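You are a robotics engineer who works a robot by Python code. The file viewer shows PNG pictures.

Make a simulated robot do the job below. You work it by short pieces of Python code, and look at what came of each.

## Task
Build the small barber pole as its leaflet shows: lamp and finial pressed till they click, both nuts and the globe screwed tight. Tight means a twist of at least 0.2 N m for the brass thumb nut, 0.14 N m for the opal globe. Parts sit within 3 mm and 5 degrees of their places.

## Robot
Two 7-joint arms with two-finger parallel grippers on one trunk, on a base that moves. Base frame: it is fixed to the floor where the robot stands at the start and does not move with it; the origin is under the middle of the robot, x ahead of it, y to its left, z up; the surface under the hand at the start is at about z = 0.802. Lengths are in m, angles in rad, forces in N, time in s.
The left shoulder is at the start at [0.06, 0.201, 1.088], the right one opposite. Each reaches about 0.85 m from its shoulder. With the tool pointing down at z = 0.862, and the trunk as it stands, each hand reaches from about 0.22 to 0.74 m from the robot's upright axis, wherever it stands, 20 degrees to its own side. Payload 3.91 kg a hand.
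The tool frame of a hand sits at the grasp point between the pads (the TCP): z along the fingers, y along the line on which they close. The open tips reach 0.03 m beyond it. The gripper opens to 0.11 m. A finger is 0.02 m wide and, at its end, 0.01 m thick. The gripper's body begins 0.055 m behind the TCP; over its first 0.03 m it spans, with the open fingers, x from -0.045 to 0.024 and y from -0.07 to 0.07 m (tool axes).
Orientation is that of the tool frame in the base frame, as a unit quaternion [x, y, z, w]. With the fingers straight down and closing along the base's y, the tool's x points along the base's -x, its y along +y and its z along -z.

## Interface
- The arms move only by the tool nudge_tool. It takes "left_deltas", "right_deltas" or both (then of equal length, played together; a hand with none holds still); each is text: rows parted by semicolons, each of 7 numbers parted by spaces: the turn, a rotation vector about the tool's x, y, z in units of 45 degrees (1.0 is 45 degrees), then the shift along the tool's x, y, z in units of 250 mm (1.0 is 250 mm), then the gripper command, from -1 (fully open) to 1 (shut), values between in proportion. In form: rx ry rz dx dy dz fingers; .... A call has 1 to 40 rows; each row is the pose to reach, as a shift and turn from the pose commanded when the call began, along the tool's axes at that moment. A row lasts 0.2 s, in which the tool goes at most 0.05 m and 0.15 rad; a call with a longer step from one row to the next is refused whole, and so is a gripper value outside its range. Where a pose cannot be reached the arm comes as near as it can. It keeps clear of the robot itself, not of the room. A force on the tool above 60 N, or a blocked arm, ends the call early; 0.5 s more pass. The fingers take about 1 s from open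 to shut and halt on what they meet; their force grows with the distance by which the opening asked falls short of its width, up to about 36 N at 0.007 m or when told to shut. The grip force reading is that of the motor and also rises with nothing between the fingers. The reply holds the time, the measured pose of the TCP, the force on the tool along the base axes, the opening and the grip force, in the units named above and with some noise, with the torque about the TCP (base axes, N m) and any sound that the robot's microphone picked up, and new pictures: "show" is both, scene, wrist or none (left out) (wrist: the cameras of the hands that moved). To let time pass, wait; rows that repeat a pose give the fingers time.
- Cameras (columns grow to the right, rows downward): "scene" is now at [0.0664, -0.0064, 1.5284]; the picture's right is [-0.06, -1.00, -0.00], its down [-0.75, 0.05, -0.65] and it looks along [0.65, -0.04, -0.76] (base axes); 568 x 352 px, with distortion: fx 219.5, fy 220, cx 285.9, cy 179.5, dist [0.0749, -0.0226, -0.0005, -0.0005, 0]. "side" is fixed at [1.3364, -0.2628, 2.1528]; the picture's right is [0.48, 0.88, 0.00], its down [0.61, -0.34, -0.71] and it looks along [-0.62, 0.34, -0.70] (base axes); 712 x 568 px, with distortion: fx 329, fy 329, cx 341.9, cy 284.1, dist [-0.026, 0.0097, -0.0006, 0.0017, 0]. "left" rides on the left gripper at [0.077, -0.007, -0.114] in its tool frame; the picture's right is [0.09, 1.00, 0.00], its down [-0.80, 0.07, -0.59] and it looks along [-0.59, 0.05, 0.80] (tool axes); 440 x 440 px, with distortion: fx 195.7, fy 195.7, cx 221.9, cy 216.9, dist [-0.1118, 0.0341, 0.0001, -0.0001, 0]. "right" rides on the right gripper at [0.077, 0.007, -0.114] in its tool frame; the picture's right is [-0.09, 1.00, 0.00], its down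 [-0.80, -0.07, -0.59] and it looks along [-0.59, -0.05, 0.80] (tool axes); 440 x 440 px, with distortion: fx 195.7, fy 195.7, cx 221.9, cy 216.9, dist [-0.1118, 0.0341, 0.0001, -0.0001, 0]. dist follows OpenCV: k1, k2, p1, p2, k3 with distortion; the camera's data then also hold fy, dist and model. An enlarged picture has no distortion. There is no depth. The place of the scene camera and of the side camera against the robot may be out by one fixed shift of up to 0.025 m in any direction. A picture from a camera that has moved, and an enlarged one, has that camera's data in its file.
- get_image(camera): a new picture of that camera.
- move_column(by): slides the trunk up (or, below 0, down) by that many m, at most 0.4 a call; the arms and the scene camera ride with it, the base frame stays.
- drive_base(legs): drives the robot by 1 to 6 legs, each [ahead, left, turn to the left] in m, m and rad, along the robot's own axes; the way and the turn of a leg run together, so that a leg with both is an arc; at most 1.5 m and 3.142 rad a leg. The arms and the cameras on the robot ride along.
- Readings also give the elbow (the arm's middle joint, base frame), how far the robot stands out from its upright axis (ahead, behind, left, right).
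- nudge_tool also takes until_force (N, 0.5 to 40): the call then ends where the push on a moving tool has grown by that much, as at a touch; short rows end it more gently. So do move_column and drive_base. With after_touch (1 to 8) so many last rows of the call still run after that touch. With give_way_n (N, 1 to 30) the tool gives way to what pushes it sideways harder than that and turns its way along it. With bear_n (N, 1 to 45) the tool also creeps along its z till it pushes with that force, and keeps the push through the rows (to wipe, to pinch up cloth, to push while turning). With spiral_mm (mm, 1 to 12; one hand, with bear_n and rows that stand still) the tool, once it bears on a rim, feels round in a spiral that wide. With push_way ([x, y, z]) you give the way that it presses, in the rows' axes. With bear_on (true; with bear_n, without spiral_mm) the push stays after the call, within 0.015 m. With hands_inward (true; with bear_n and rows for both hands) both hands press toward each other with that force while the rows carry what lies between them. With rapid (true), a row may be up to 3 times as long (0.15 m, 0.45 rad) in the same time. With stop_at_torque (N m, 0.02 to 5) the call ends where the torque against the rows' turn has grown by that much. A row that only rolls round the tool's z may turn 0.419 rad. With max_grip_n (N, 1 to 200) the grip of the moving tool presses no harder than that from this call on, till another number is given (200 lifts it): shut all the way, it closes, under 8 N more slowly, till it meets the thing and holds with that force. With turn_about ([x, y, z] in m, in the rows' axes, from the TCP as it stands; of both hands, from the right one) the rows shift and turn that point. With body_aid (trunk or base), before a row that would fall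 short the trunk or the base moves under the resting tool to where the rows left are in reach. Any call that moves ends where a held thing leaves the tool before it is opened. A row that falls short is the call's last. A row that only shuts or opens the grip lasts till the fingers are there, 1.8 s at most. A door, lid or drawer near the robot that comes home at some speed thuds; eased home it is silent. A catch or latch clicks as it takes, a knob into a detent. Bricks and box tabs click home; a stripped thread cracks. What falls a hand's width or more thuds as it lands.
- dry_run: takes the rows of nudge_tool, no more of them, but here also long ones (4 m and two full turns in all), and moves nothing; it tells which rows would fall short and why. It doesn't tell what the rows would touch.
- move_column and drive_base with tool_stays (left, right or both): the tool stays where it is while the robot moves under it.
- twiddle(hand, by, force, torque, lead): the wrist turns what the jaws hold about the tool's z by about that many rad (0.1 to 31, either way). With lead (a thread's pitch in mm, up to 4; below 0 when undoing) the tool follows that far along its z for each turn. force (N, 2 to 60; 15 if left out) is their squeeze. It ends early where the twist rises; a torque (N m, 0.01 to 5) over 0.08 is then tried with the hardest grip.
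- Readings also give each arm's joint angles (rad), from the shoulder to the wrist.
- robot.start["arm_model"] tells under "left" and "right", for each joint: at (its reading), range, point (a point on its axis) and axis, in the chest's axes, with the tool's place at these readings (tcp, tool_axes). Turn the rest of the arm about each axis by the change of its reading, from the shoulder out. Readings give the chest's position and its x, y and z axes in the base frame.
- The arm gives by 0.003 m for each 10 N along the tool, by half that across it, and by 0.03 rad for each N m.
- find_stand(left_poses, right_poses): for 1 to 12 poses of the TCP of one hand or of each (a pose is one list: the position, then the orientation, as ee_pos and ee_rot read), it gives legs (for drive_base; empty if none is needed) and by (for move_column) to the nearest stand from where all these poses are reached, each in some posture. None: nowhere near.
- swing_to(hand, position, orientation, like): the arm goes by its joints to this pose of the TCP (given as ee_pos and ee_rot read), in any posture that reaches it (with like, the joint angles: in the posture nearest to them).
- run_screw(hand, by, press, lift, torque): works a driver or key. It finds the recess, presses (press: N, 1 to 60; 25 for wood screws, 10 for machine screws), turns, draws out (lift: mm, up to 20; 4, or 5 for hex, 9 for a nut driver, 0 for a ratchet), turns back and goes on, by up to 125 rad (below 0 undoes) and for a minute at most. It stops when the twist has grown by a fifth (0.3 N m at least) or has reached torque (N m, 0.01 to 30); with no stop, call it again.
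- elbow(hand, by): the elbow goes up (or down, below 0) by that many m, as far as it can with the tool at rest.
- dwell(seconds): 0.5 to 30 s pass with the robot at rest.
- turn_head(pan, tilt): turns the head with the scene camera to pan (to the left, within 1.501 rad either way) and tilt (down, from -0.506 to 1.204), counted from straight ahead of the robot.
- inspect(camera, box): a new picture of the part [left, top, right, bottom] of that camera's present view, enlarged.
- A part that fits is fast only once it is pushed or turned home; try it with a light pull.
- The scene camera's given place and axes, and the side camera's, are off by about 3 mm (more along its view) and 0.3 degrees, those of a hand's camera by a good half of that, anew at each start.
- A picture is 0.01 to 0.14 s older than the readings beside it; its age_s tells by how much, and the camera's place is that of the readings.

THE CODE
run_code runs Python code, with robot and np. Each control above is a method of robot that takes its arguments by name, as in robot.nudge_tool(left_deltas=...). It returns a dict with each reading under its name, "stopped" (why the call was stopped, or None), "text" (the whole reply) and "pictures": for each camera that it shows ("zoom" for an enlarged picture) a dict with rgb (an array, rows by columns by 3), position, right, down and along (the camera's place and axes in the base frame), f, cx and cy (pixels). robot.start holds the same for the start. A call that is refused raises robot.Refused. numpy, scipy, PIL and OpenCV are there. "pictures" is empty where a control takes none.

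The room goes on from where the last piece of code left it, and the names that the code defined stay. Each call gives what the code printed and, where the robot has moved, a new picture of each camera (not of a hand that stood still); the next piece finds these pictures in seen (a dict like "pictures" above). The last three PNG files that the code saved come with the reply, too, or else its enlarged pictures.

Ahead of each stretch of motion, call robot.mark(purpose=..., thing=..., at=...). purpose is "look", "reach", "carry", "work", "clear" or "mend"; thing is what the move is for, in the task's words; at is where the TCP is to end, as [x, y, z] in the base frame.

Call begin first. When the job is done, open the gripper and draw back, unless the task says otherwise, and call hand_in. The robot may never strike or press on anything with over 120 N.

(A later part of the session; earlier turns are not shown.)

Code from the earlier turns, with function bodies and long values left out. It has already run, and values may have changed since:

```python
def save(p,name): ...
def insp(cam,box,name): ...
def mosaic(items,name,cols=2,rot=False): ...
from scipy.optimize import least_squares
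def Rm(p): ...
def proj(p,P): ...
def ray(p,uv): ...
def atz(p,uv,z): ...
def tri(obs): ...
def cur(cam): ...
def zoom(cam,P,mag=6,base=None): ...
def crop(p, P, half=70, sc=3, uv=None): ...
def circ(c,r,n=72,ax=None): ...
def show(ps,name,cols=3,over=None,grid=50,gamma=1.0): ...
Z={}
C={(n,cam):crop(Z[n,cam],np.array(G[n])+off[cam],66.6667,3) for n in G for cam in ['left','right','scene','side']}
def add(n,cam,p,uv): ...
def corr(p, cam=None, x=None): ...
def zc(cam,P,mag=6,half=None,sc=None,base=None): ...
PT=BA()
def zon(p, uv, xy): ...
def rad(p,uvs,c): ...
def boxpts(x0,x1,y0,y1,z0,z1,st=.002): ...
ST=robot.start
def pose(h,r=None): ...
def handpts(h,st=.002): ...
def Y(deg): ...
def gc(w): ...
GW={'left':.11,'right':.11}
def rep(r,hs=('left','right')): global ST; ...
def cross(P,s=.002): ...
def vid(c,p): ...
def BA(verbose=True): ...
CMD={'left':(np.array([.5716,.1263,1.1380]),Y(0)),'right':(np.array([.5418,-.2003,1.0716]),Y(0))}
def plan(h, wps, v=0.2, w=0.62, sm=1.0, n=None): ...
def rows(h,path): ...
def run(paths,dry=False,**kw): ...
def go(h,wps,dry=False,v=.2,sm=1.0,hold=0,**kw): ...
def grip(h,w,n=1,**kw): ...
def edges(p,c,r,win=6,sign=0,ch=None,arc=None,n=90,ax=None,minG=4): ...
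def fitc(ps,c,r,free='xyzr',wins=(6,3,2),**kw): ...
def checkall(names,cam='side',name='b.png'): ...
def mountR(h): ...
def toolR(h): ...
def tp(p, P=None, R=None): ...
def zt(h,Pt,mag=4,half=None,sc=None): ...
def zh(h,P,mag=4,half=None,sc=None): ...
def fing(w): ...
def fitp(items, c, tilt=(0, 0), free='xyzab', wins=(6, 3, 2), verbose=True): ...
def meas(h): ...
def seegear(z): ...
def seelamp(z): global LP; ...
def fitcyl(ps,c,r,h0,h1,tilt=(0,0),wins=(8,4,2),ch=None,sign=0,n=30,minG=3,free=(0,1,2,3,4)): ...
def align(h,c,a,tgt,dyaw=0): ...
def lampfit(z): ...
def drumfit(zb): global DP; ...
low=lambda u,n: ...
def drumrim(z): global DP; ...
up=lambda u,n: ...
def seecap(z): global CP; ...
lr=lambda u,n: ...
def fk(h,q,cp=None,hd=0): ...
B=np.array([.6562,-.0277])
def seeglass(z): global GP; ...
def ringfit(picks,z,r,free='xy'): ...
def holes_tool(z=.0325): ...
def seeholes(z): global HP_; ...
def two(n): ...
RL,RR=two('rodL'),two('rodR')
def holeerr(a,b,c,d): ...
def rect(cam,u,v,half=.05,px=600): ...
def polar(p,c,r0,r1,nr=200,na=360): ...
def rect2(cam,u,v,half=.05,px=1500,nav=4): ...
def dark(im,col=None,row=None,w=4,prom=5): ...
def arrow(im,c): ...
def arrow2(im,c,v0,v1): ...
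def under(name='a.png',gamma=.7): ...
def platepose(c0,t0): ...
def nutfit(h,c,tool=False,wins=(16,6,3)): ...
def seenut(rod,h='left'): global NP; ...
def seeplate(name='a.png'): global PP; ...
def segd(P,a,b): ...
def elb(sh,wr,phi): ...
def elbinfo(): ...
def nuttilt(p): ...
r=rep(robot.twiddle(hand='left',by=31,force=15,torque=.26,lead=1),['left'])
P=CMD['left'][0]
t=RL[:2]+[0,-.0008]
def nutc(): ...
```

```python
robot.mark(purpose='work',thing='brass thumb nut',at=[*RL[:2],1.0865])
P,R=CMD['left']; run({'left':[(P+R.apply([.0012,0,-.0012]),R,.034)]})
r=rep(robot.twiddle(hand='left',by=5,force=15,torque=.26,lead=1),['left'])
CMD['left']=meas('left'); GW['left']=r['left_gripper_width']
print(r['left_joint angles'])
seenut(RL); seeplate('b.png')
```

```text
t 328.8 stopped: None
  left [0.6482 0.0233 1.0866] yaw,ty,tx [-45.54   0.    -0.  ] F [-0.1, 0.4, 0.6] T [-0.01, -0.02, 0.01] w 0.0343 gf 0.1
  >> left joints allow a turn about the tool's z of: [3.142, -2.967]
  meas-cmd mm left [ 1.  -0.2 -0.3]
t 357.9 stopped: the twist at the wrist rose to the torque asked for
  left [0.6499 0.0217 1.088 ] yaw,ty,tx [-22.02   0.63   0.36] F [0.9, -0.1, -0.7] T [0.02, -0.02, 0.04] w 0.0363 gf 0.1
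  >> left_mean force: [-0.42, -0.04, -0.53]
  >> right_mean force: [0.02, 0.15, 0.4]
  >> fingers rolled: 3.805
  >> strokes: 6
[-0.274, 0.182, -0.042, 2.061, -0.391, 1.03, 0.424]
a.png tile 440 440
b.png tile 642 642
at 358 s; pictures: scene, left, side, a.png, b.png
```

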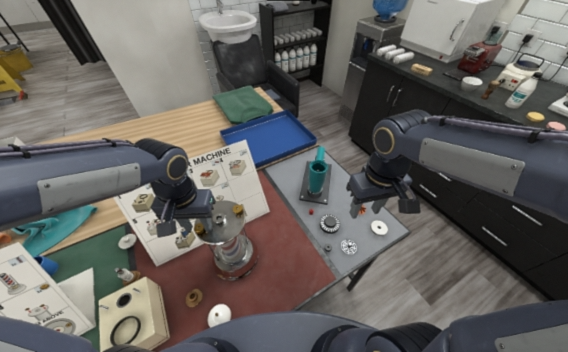

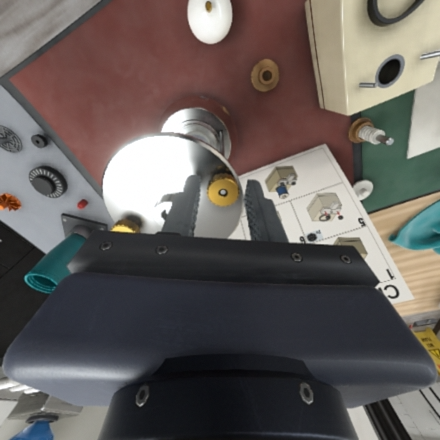

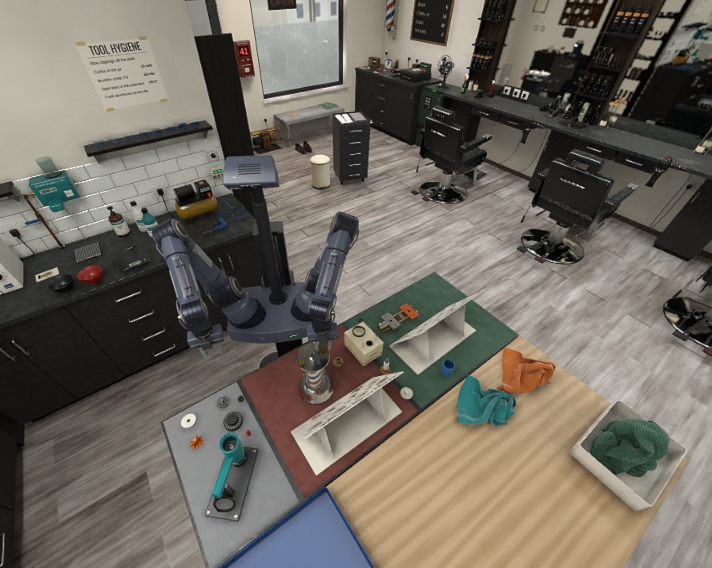

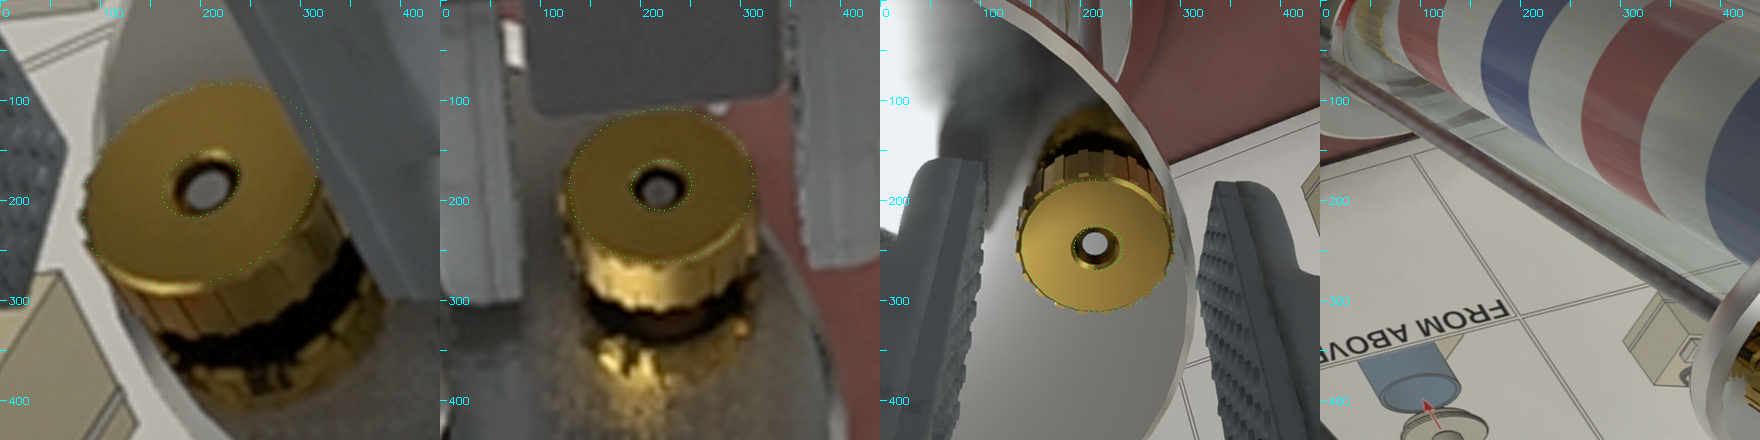

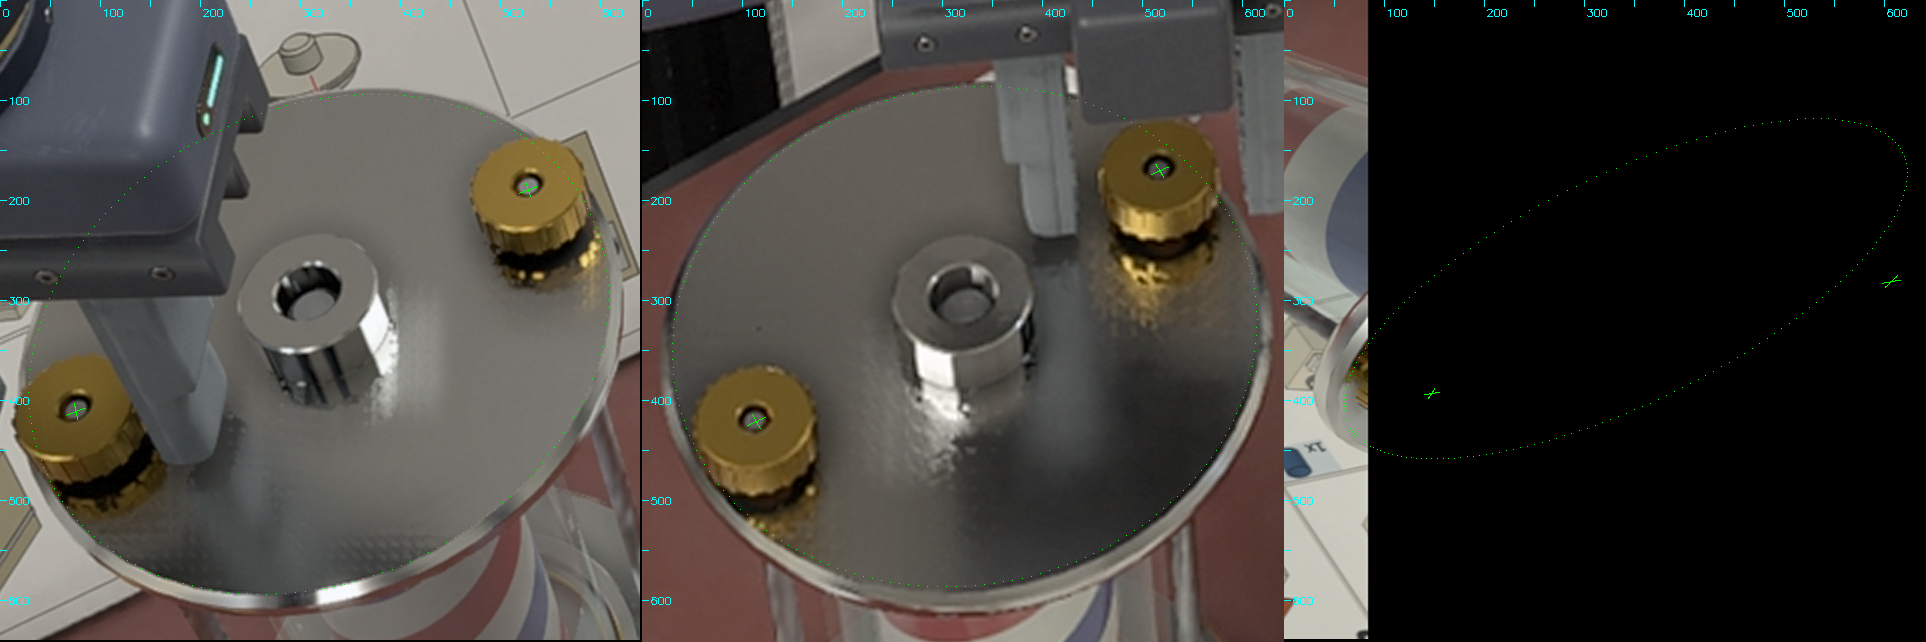

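```python
P=CMD['left'][0]; gl_=PT['globetop']
robot.mark(purpose='clear',thing='brass thumb nut',at=[.61,.02,1.13])
go('left',[(P+[0,0,.035],None,.04,.08),([.60,.02,1.13],Y(-22),.07,.12)])
robot.mark(purpose='reach',thing='opal globe',at=[*gl_[:2],.862])
r=rep(robot.drive_base(legs=[[-.105,0,0]])); print(r['chest position'])
for h in CMD: CMD[h]=meas(h)
wp=[([*gl_[:2],1.05],Y(-22),.085),([*gl_[:2],.925],None,None,.13)]
go('left',wp+[([*gl_[:2],.86],),([*gl_[:2],1.05],),([*B,1.15],),([*B,1.11],)],dry=True)
go('left',wp,v=.15)
q=gl_-[0,0,.04]
GL=[zh('left',q,3),zc('scene',q,6,110,2),zc('side',q,6,73,3),zc('right',q,6)]
show(GL,'a.png',4,over=[circ(gl_,.003),circ(gl_-[0,0,.04],.03),circ([*gl_[:2],.8045],.02)],gamma=.8)
```

```text
t 359.8 stopped: None
  left [0.5998 0.0202 1.1284] yaw,ty,tx [-22.01  -0.25   0.07] F [0.3, -0.3, 0.5] T [-0.01, 0.0, 0.0] w 0.0701 gf 0.0
  >> left joints allow a turn about the tool's z of: [3.491, -2.443]
  meas-cmd mm left [-1.1  1.  -1.5]
t 361.3 stopped: None
  left [0.4972 0.0575 1.1295] yaw,ty,tx [-22.01  -0.38   0.16] F [0.5, 0.3, 0.2] T [-0.02, 0.01, -0.01] w 0.0701 gf 0.0
  right [ 0.3999 -0.32    1.1314] yaw,ty,tx [-10.33  -0.24   0.09] F [-0.8, 0.3, 0.2] T [-0.01, -0.01, 0.01] w 0.0462 gf 0.0
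[0.1526, 0.0104, 1.1372]
22 rows: every row is in reach
t 363.7 stopped: None
  left [0.4966 0.0533 0.9258] yaw,ty,tx [-22.01   0.18  -0.32] F [-0.1, -0.2, -0.1] T [0.0, -0.01, -0.03] w 0.0843 gf 0.1
  >> left joints allow a turn about the tool's z of: [4.363, -4.014]
  meas-cmd mm left [ 0.6 -0.4  0.7]
a.png tile 440 440
at 364 s; pictures: scene, right, left, side, a.png
```

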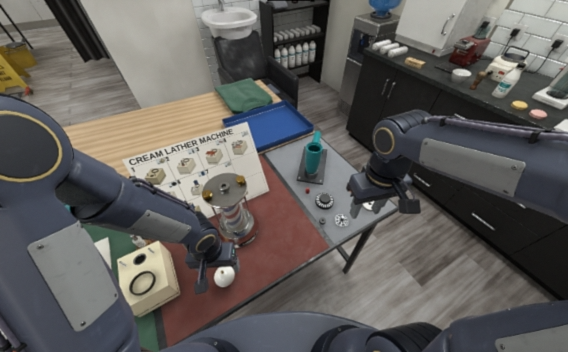

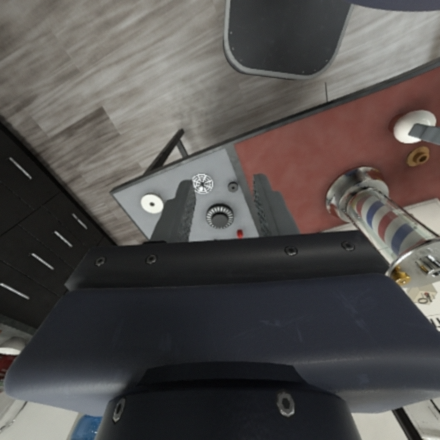

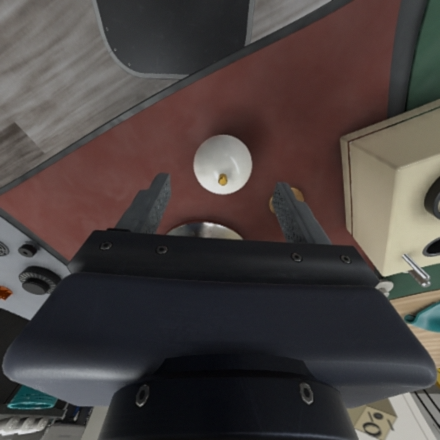

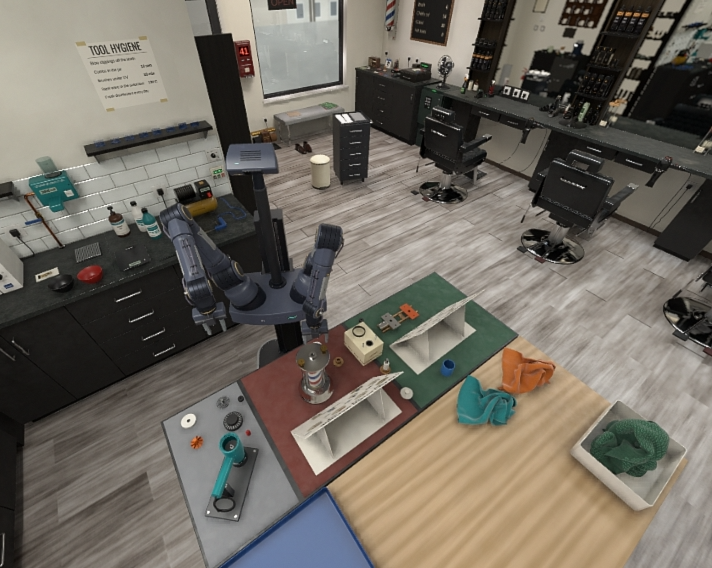

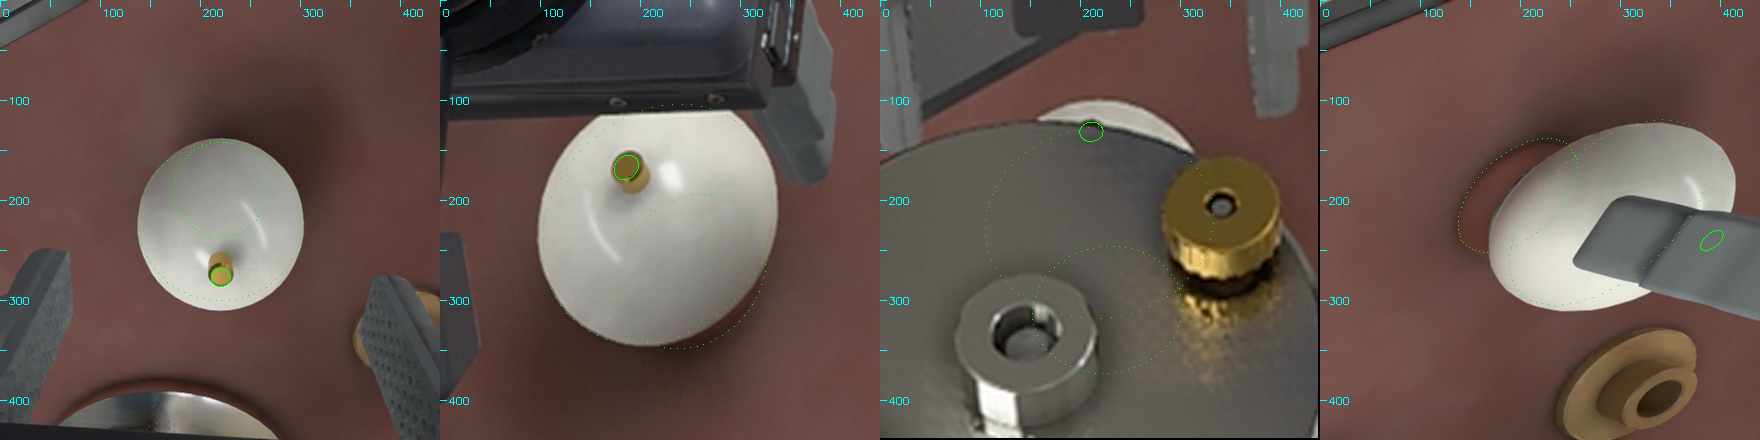

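```python
def fitsph(ps,c,r=.03,free='xyzr',wins=(8,4,2),minG=8):
    v=np.r_[c,r].astype(float); idx=['xyzr'.index(a) for a in free]
    for win in wins:
        RY=[]
        for p in ps:
            d=v[:3]-p['position']; L=np.linalg.norm(d); d/=L; s=v[3]/L
            e=edges(p,v[:3]-d*v[3]*s,v[3]*np.sqrt(1-s*s),win,sign=-1,ax=d,minG=minG,n=120)
            RY+=[ray(p,u) for u in e]
        O=np.array([x[0] for x in RY]);D=np.array([x[1] for x in RY])
        def res(x):
            w=v.copy(); w[idx]=x; return (np.linalg.norm(np.cross(w[:3]-O,D),axis=1)-w[3])*1000
        so=least_squares(res,v[idx],loss='cauchy',f_scale=.2,x_scale=.001); v[idx]=so.x
    print('  sphere',v,'res %.2f n %d'%(np.median(np.abs(res(so.x))),len(RY))); return v
vg=fitsph([GL[1],corr(Z['globetop','side'],'side'),corr(Z['globetop','scene'],'scene')],gl_-[0,0,.039])
q=np.array([*B,1.066]); bz=[zc('scene',q,6),zc('side',q,6)]; BO=fitc(bz,q,.0072,sign=1,wins=(4,3,2))[:3]
t=gl_[:2]
go('left',[([*t,.861],None,.076)],v=.07)
grip('left',0,max_grip_n=20)
pz=zt('left',[0,0,.005],3); vt=fitsph([pz],[0,0,.015],vg[3],'xyz')
assert .055<ST['left_gripper_width']<.063
robot.mark(purpose='carry',thing='opal globe',at=[*BO[:2],1.115])
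go('left',[([*t,.90],None,None,.08),([.505,.05,1.05],),([.57,.015,1.155],),([*BO[:2],1.155],Y(-20),None,.13),([*BO[:2],1.128],None,None,.04)],v=.18,hold=1)
def seeglobe():
    global GL
    q=np.array([*BO[:2],CMD['left'][0][2]-.02])
    GL=[zc('scene',q,6,146,2),zc('side',q,6,98,3),zt('left',[0,0,.005],3,195,1.5)]
    show(GL,'a.png',gamma=.9)
seeglobe(); show([pz],'b.png',over=[circ(vt[:3]-[0,0,.039],.003)])
```

```text
sphere [0.4959 0.0542 0.8472 0.0299] res 0.12 n 341
  fit [ 0.657  -0.0278  1.0661  0.0069] med res mm 0.12 [83, 90]
t 365.4 stopped: None
  left [0.4964 0.0532 0.862 ] yaw,ty,tx [-22.01   0.16  -0.2 ] F [-0.1, -0.7, -1.1] T [0.0, -0.02, -0.03] w 0.0773 gf 0.1
  >> left joints allow a turn about the tool's z of: [4.538, -4.189]
  meas-cmd mm left [ 0.3 -0.5  0.3]
t 366.9 stopped: None
  left [0.4965 0.0527 0.8623] yaw,ty,tx [-22.01   0.16  -0.2 ] F [0.5, 1.0, 2.1] T [-0.01, 0.0, -0.02] w 0.0584 gf 18.0
  >> left_mean force: [-0.01, -0.12, 0.6]
  >> right_mean force: [-0.37, -0.08, -0.07]
  >> left joints allow a turn about the tool's z of: [4.538, -4.189]
  meas-cmd mm left [ 0.7 -1.2  1. ]
  sphere [0.0002 0.0001 0.0152 0.0299] res 0.06 n 104
t 371.2 stopped: None
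  left [ 0.6583 -0.0274  1.1275] yaw,ty,tx [-19.92   0.38  -0.17] F [-0.6, 0.0, -1.1] T [-0.01, 0.0, 0.01] w 0.0584 gf 18.2
  >> left joints allow a turn about the tool's z of: [3.84, -3.665]
  meas-cmd mm left [ 1.3  0.3 -0.3]
a.png tile 588 588
b.png tile 440 440
at 371 s; pictures: scene, left, side, a.png, b.png
```

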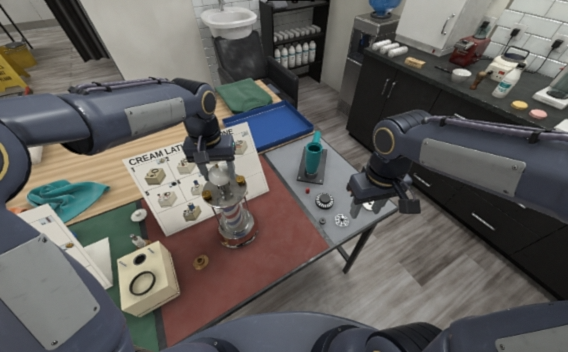

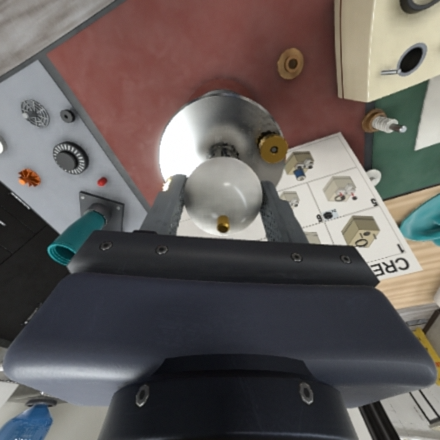

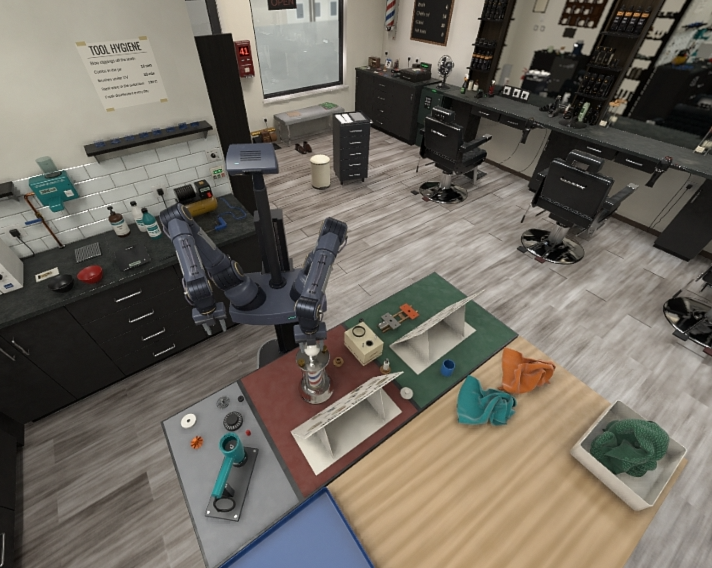

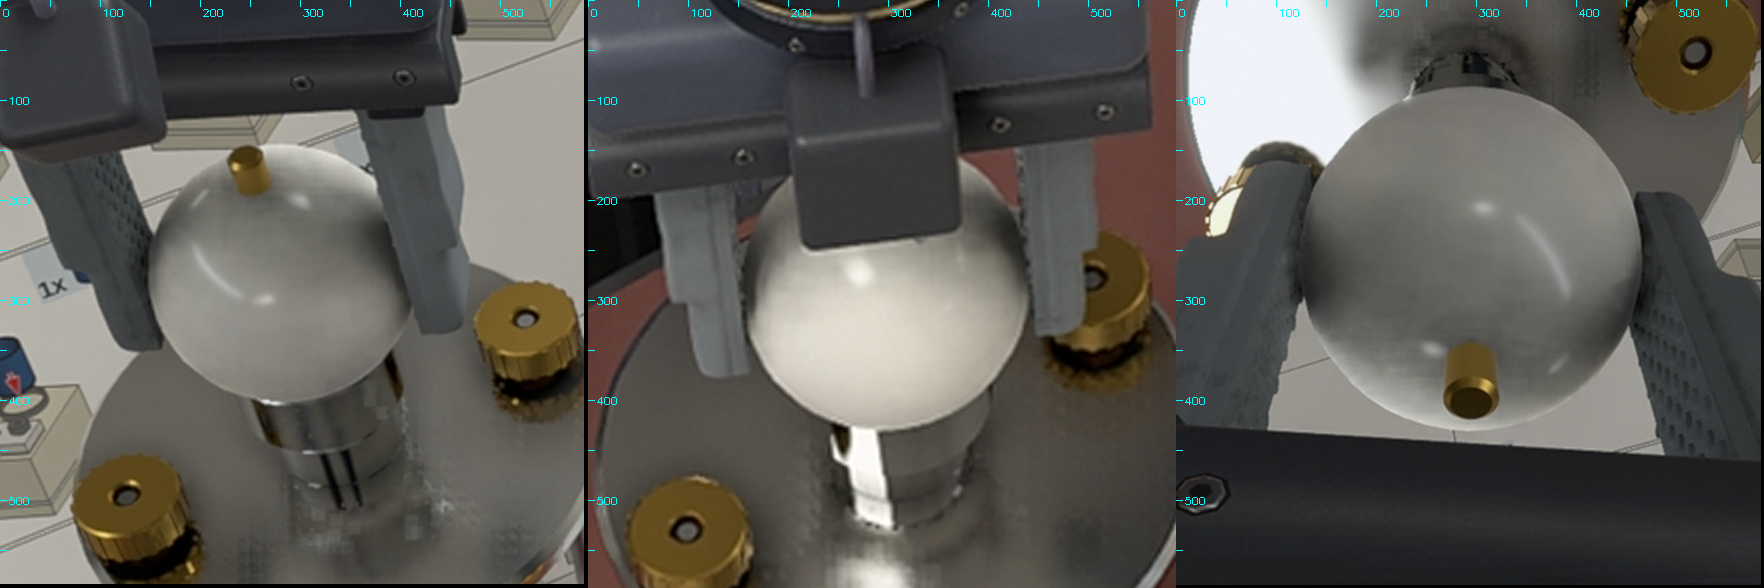

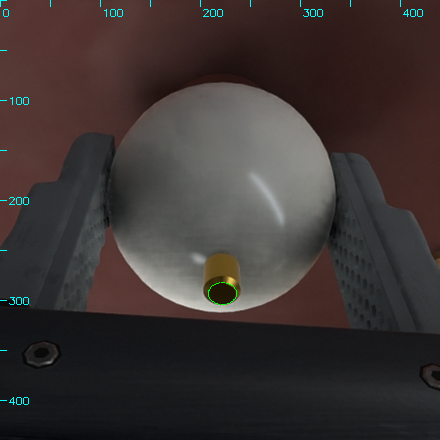

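```python
def globefit():
    z=CMD['left'][0][2]-.015
    v=fitsph(GL[:2],[*BO[:2],z],.0299,'xyzr',wins=(9,4,2),minG=4); print('  off mm',(v[:3]-BO)*1000)
    vt=fitsph([GL[2]],[0,0,.015],.0299,'xyz',minG=4); return v,vt
v,vt=globefit()
print('pin in hand',atz(GL[2],(294,403),vt[2]-.0381)-vt[:3])
show(GL[:2],'b.png',over={k:[circ(v[:3],v[3],120,ax=v[:3]-GL[k]['position'])] for k in(0,1)})
d=(BO-v[:3])[:2]; assert np.linalg.norm(d)<.004
P=CMD['left'][0]+[*(.85*d),-.001]
go('left',[(P,None,None,.004),(P-[0,0,.018],)],v=.008,until_force=3)
seeglobe(); v,vt=globefit()
```

```text
sphere [ 0.6583 -0.0275  1.1133  0.03  ] res 0.06 n 147
  off mm [ 1.3866  0.3348 47.2312]
  sphere [0.0002 0.0001 0.0152 0.0299] res 0.04 n 82
pin in hand [-0.0008 -0.0002 -0.0381]
b.png tile 588 588
t 373.3 stopped: stopped in row 8 (left hand): the force on the tool changed by as much as was asked; the commanded pose now lies on the row's line, as far along as the tool got
  left [ 0.6557 -0.0297  1.1238] yaw,ty,tx [-19.92   0.38  -0.17] F [0.4, 0.3, -0.5] T [0.0, -0.02, 0.02] w 0.0584 gf 18.0
  >> left joints allow a turn about the tool's z of: [3.84, -3.665]
  >> stopped in row 8 (left hand): the force on the tool changed by as much as was asked; the commanded pose now lies on the row's line, as far along as the tool got
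  resync left [ 0.6563 -0.0295  1.124 ]
a.png tile 588 588
  sphere [ 0.6566 -0.0293  1.1091  0.03  ] res 0.06 n 149
  off mm [-0.3457 -1.525  43.004 ]
  sphere [0.0002 0.0001 0.0151 0.0299] res 0.04 n 86
at 373 s; pictures: scene, left, side, b.png, a.png
```

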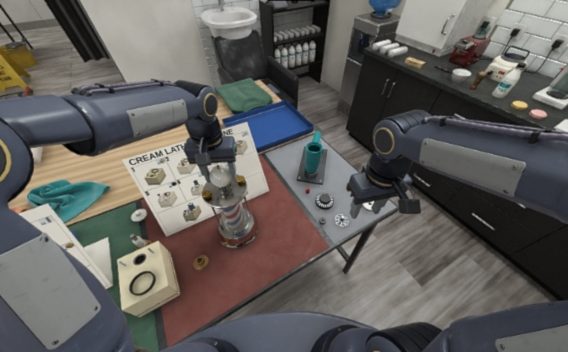

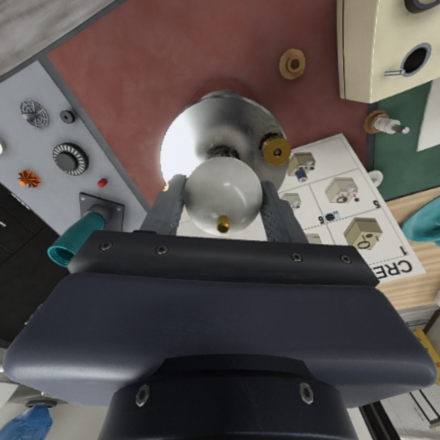

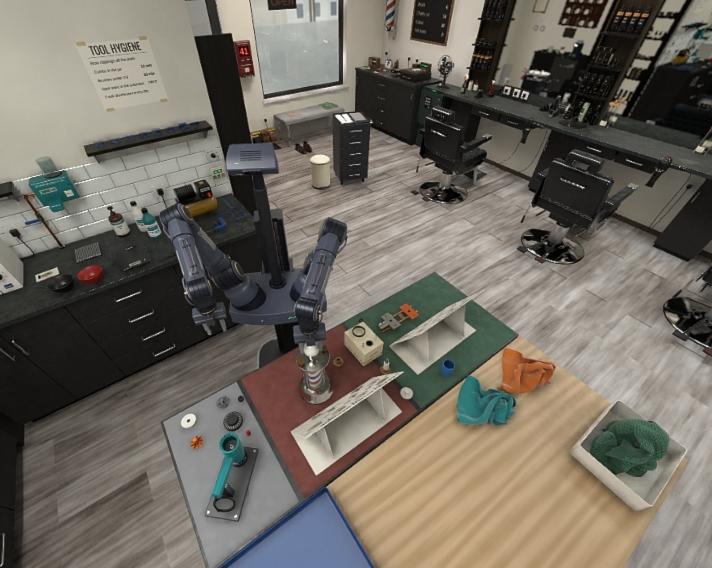

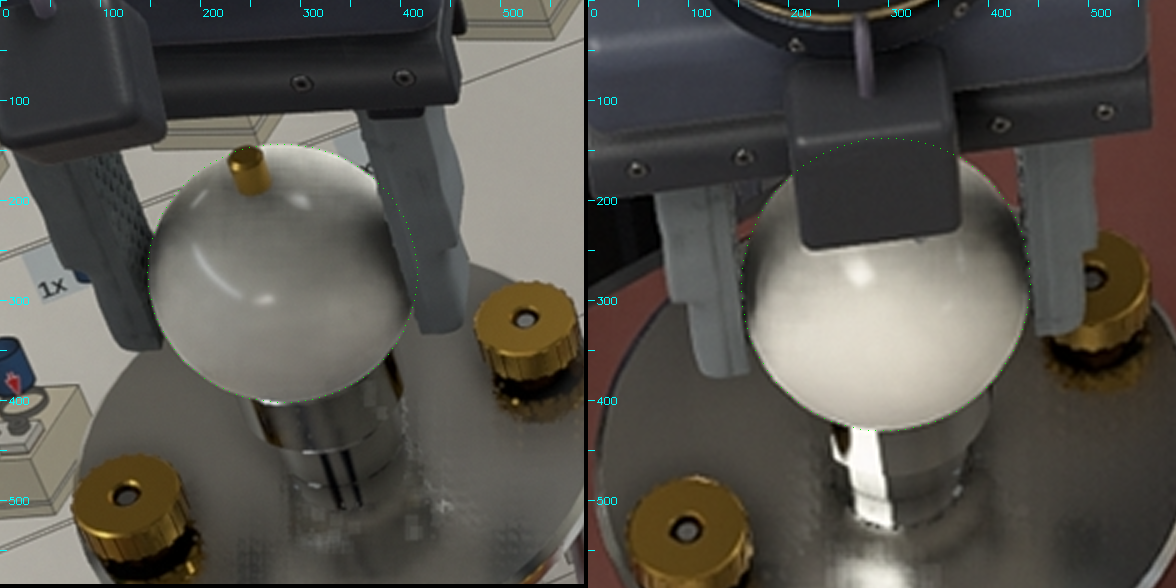

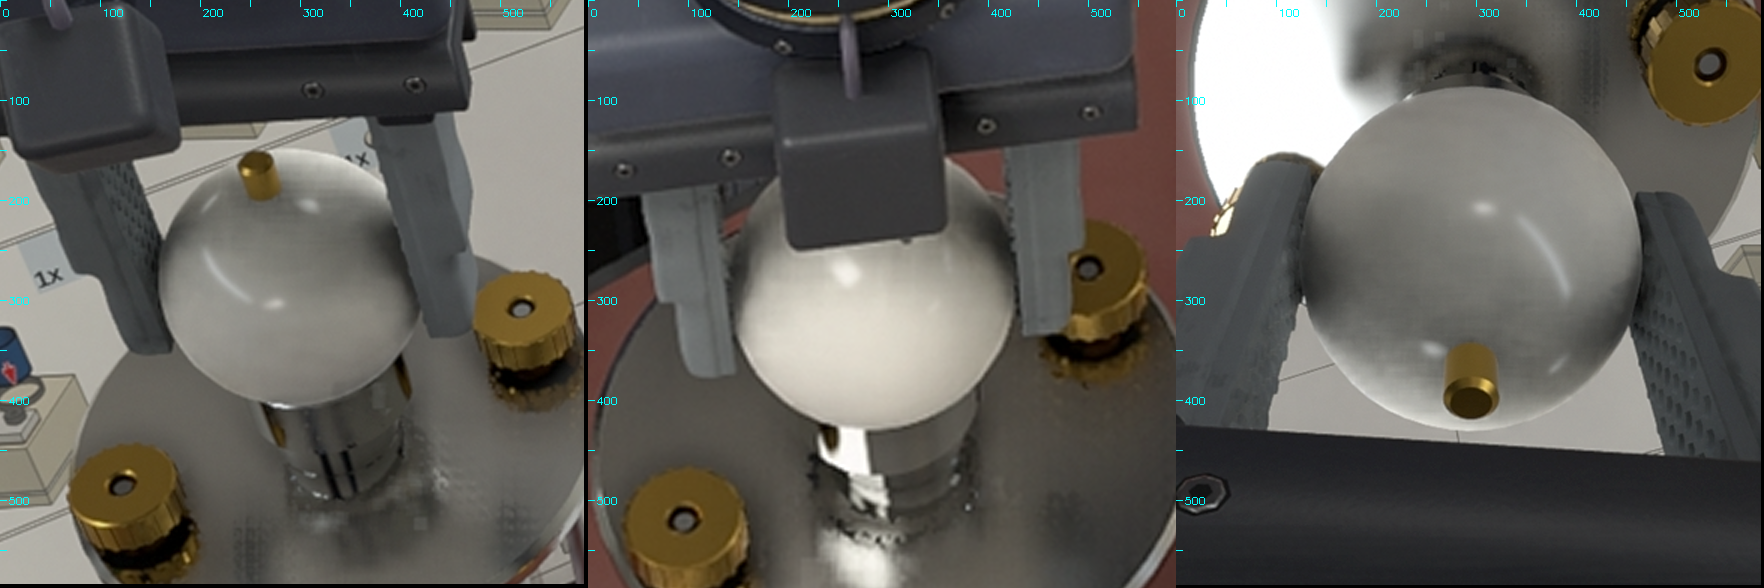

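```python
P=CMD['left'][0]+[.0005,.0012,.0004]
go('left',[(P,None,None,.004),(P-[0,0,.016],)],v=.008,until_force=3)
seeglobe(); v,vt=globefit()
```

```text
t 375.7 stopped: stopped in row 10 (left hand): the force on the tool changed by as much as was asked; the commanded pose now lies on the row's line, as far along as the tool got
  left [ 0.658  -0.0284  1.1155] yaw,ty,tx [-19.92   0.29  -0.3 ] F [-0.4, -2.3, -0.7] T [0.01, 0.03, -0.03] w 0.0584 gf 17.5
  >> left joints allow a turn about the tool's z of: [3.84, -3.665]
  >> stopped in row 10 (left hand): the force on the tool changed by as much as was asked; the commanded pose now lies on the row's line, as far along as the tool got
  resync left [ 0.6577 -0.0281  1.1158]
a.png tile 588 588
  sphere [ 0.6566 -0.0278  1.1013  0.03  ] res 0.07 n 141
  off mm [-0.3097 -0.0494 35.1908]
  sphere [0.0002 0.0001 0.0152 0.0299] res 0.05 n 88
at 376 s; pictures: scene, left, side, a.png
```

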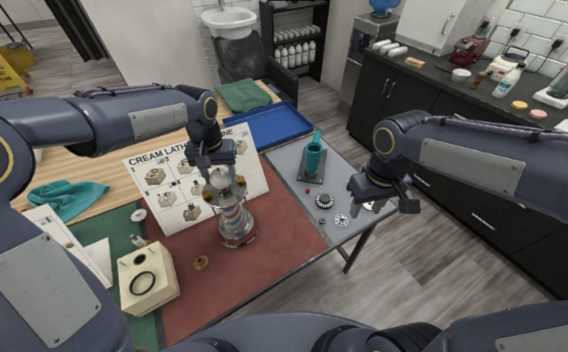

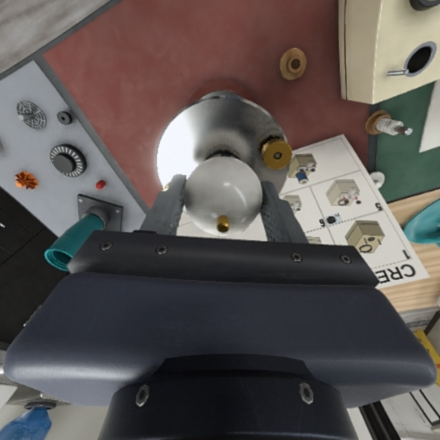

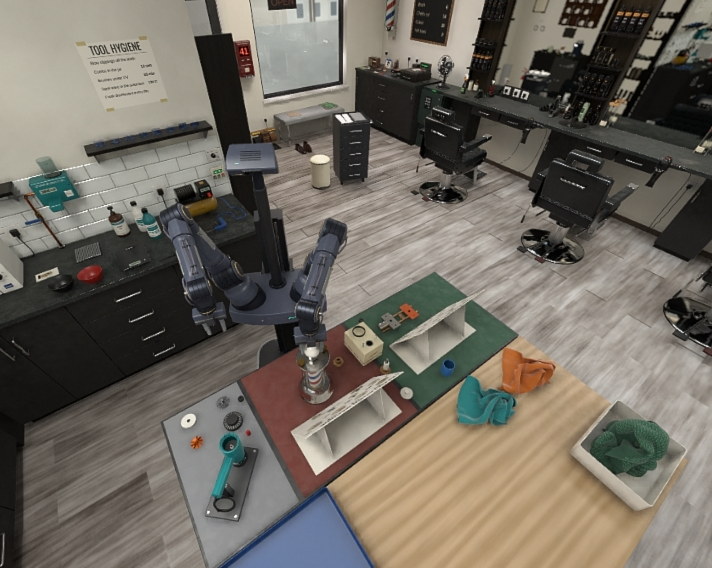

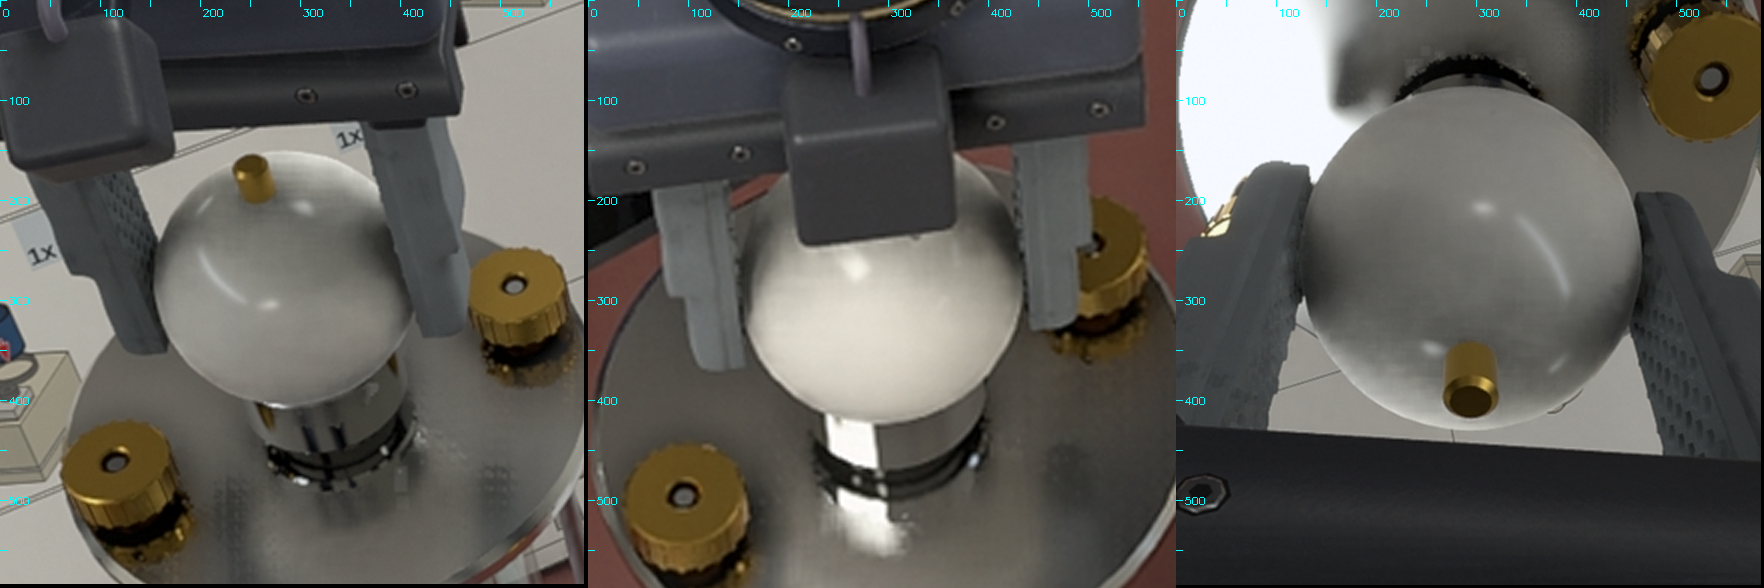

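```python
robot.mark(purpose='work',thing='opal globe',at=[*BO[:2],1.111])
r=rep(robot.twiddle(hand='left',by=31,force=12,torque=.19,lead=2),['left'])
CMD['left']=meas('left'); GW['left']=r['left_gripper_width']
print(r['left_joint angles'])
seeglobe(); v,vt=globefit(); seeplate('b.png')
```

```text
t 424.0 stopped: the twist at the wrist rose to the torque asked for
  left [ 0.6574 -0.0285  1.1117] yaw,ty,tx [-130.2     0.3     0.11] F [0.0, 0.0, 0.2] T [0.01, 0.01, -0.02] w 0.0743 gf 0.1
  >> left_mean force: [-0.2, 0.05, -0.43]
  >> right_mean force: [-0.38, -0.19, -0.13]
  >> fingers rolled: 18.553
  >> strokes: 8
[-0.093, 0.534, 0.265, 1.534, -0.489, 1.253, -1.4]
a.png tile 588 588
  sphere [ 0.6566 -0.0279  1.0953  0.0299] res 0.07 n 121
  off mm [-0.3199 -0.105  29.1767]
  sphere [ 0.0019 -0.0001  0.0132  0.0299] res 0.11 n 47
b.png tile 642 642
at 424 s; pictures: scene, left, side, a.png, b.png
```

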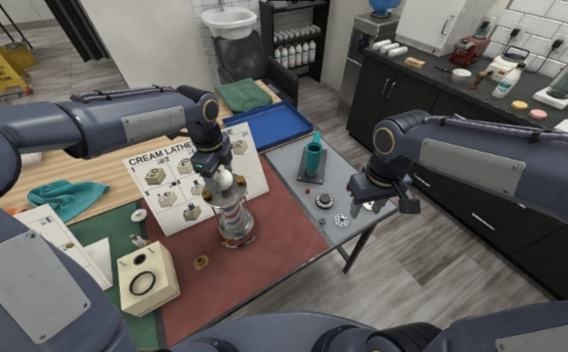

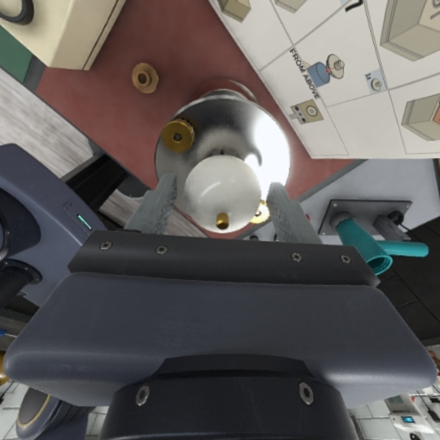

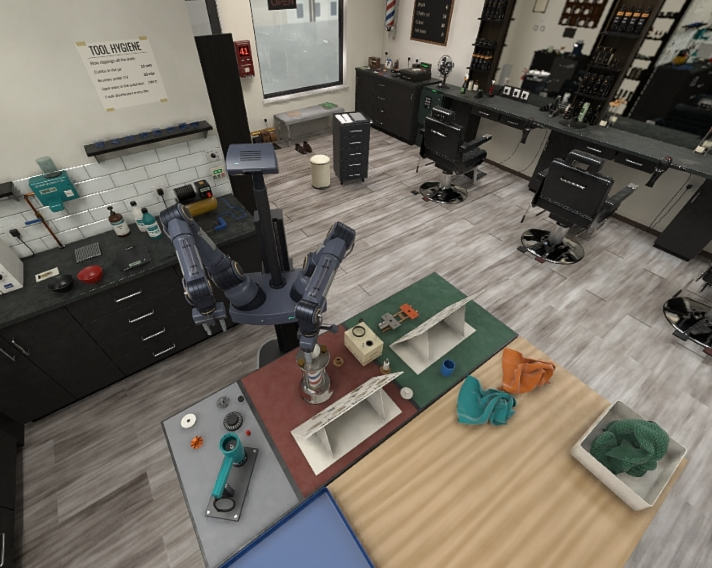

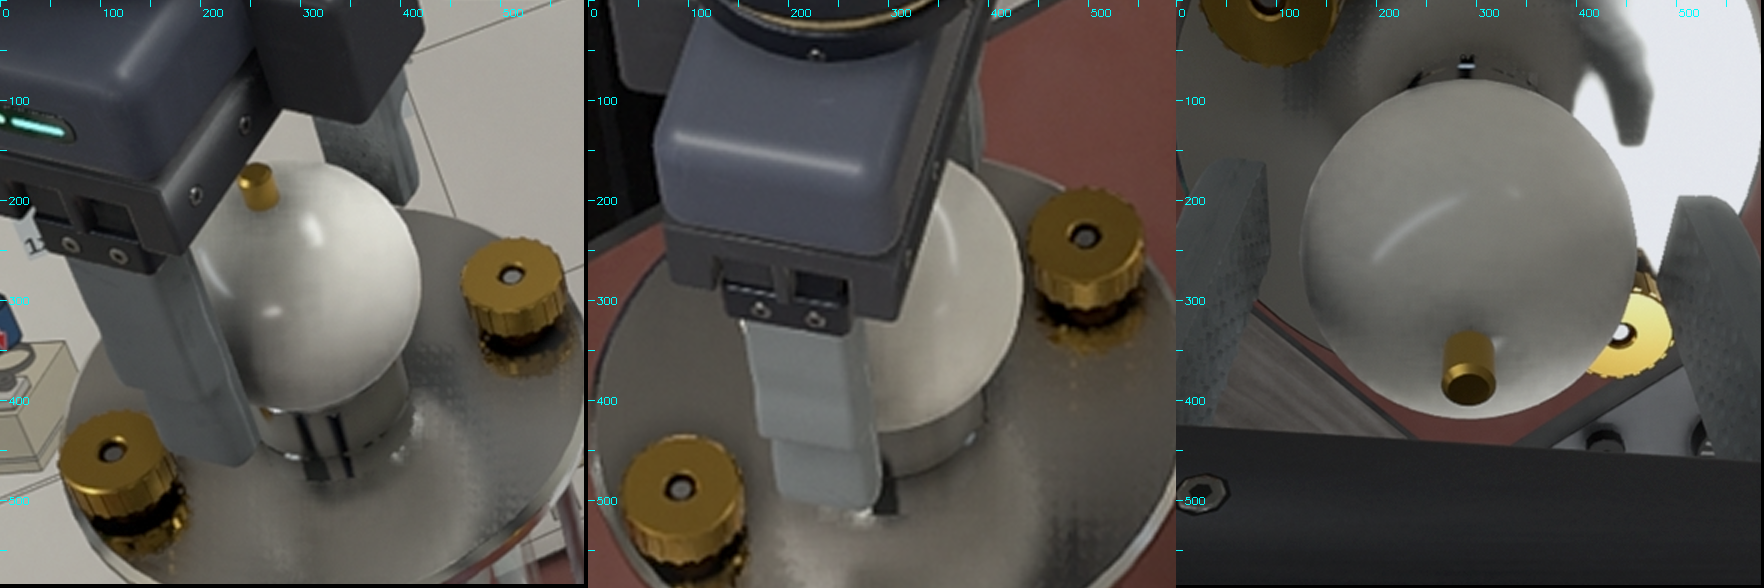

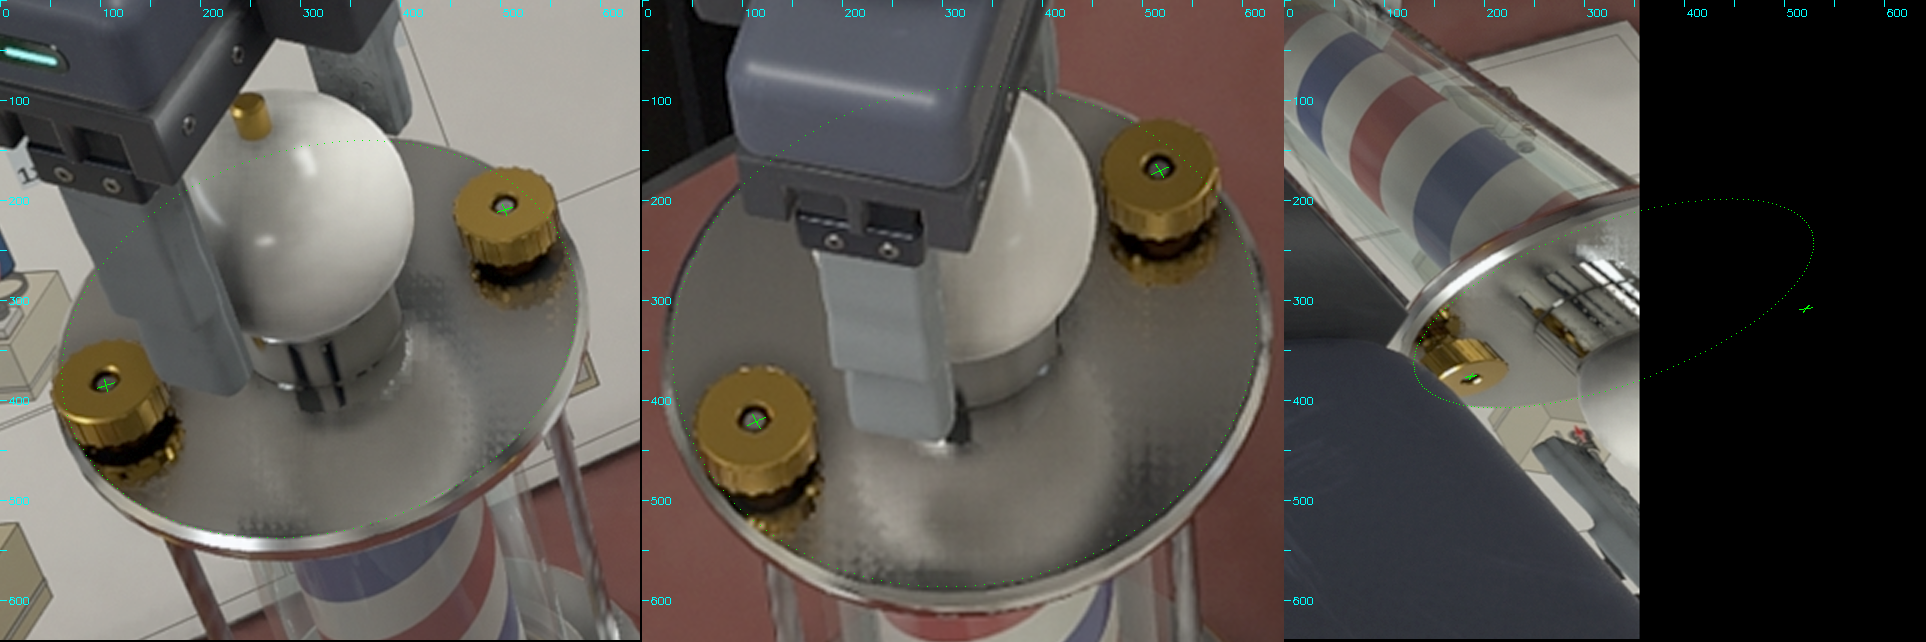

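```python
fq=np.array([.705,-.348,.812]); FP_=[zc('scene',fq,6,40,5),zc('side',fq,6,40,5),zc('right',fq,6,100,2)]
c,a=fitcyl(FP_[:2]+[corr(C['fin','left'])],fq,.009,-.005,.004,wins=(14,6,3),n=10,sign=-1,ch=[1,-.5,-.5],minG=1,free=(0,1,4))
dq=np.array([.774,-.413,.96]); DR=[zc('scene',dq,5,130,1.5),zc('side',dq,6,130,1.5),zc('left',dq,4,200,1)]
vd=fitc(DR[:2],dq,.034,wins=(8,4,2))
show(FP_+DR,'a.png',3,over=[circ([*c[:2],.8045],.009),circ([*c[:2],.820],.009),circ(vd[:3],vd[3]),circ([*vd[:2],.89],vd[3])])
print(np.linalg.norm(vd[:2]-c[:2]),np.degrees(np.arctan2(*(vd[:2]-c[:2])[::-1])))
for yw in(-15,-5,5,15):
    H=np.r_[boxpts(-.024,.024,-.056,.056,-.11,-.055),boxpts(-.045,-.02,-.017,.017,-.10,-.07)]
    print(yw,np.linalg.norm(Y(yw).apply(H)[:,:2]+c[:2]-vd[:2],axis=1).min()-vd[3])
```

```text
cyl at z=0.8120 [ 0.705  -0.3501] tilt deg [0. 0.] r 0.0087 res 0.10 n 60
  fit [ 0.7762 -0.4112  0.9622  0.0343] med res mm 0.15 [15, 82]
a.png tile 400 400
0.0938530598105195 -40.62810902565907
-15 0.011816713072047062
-5 0.014672040317867709
5 0.008787461029692523
15 0.0017723042530893643
at 424 s; pictures: a.png
```

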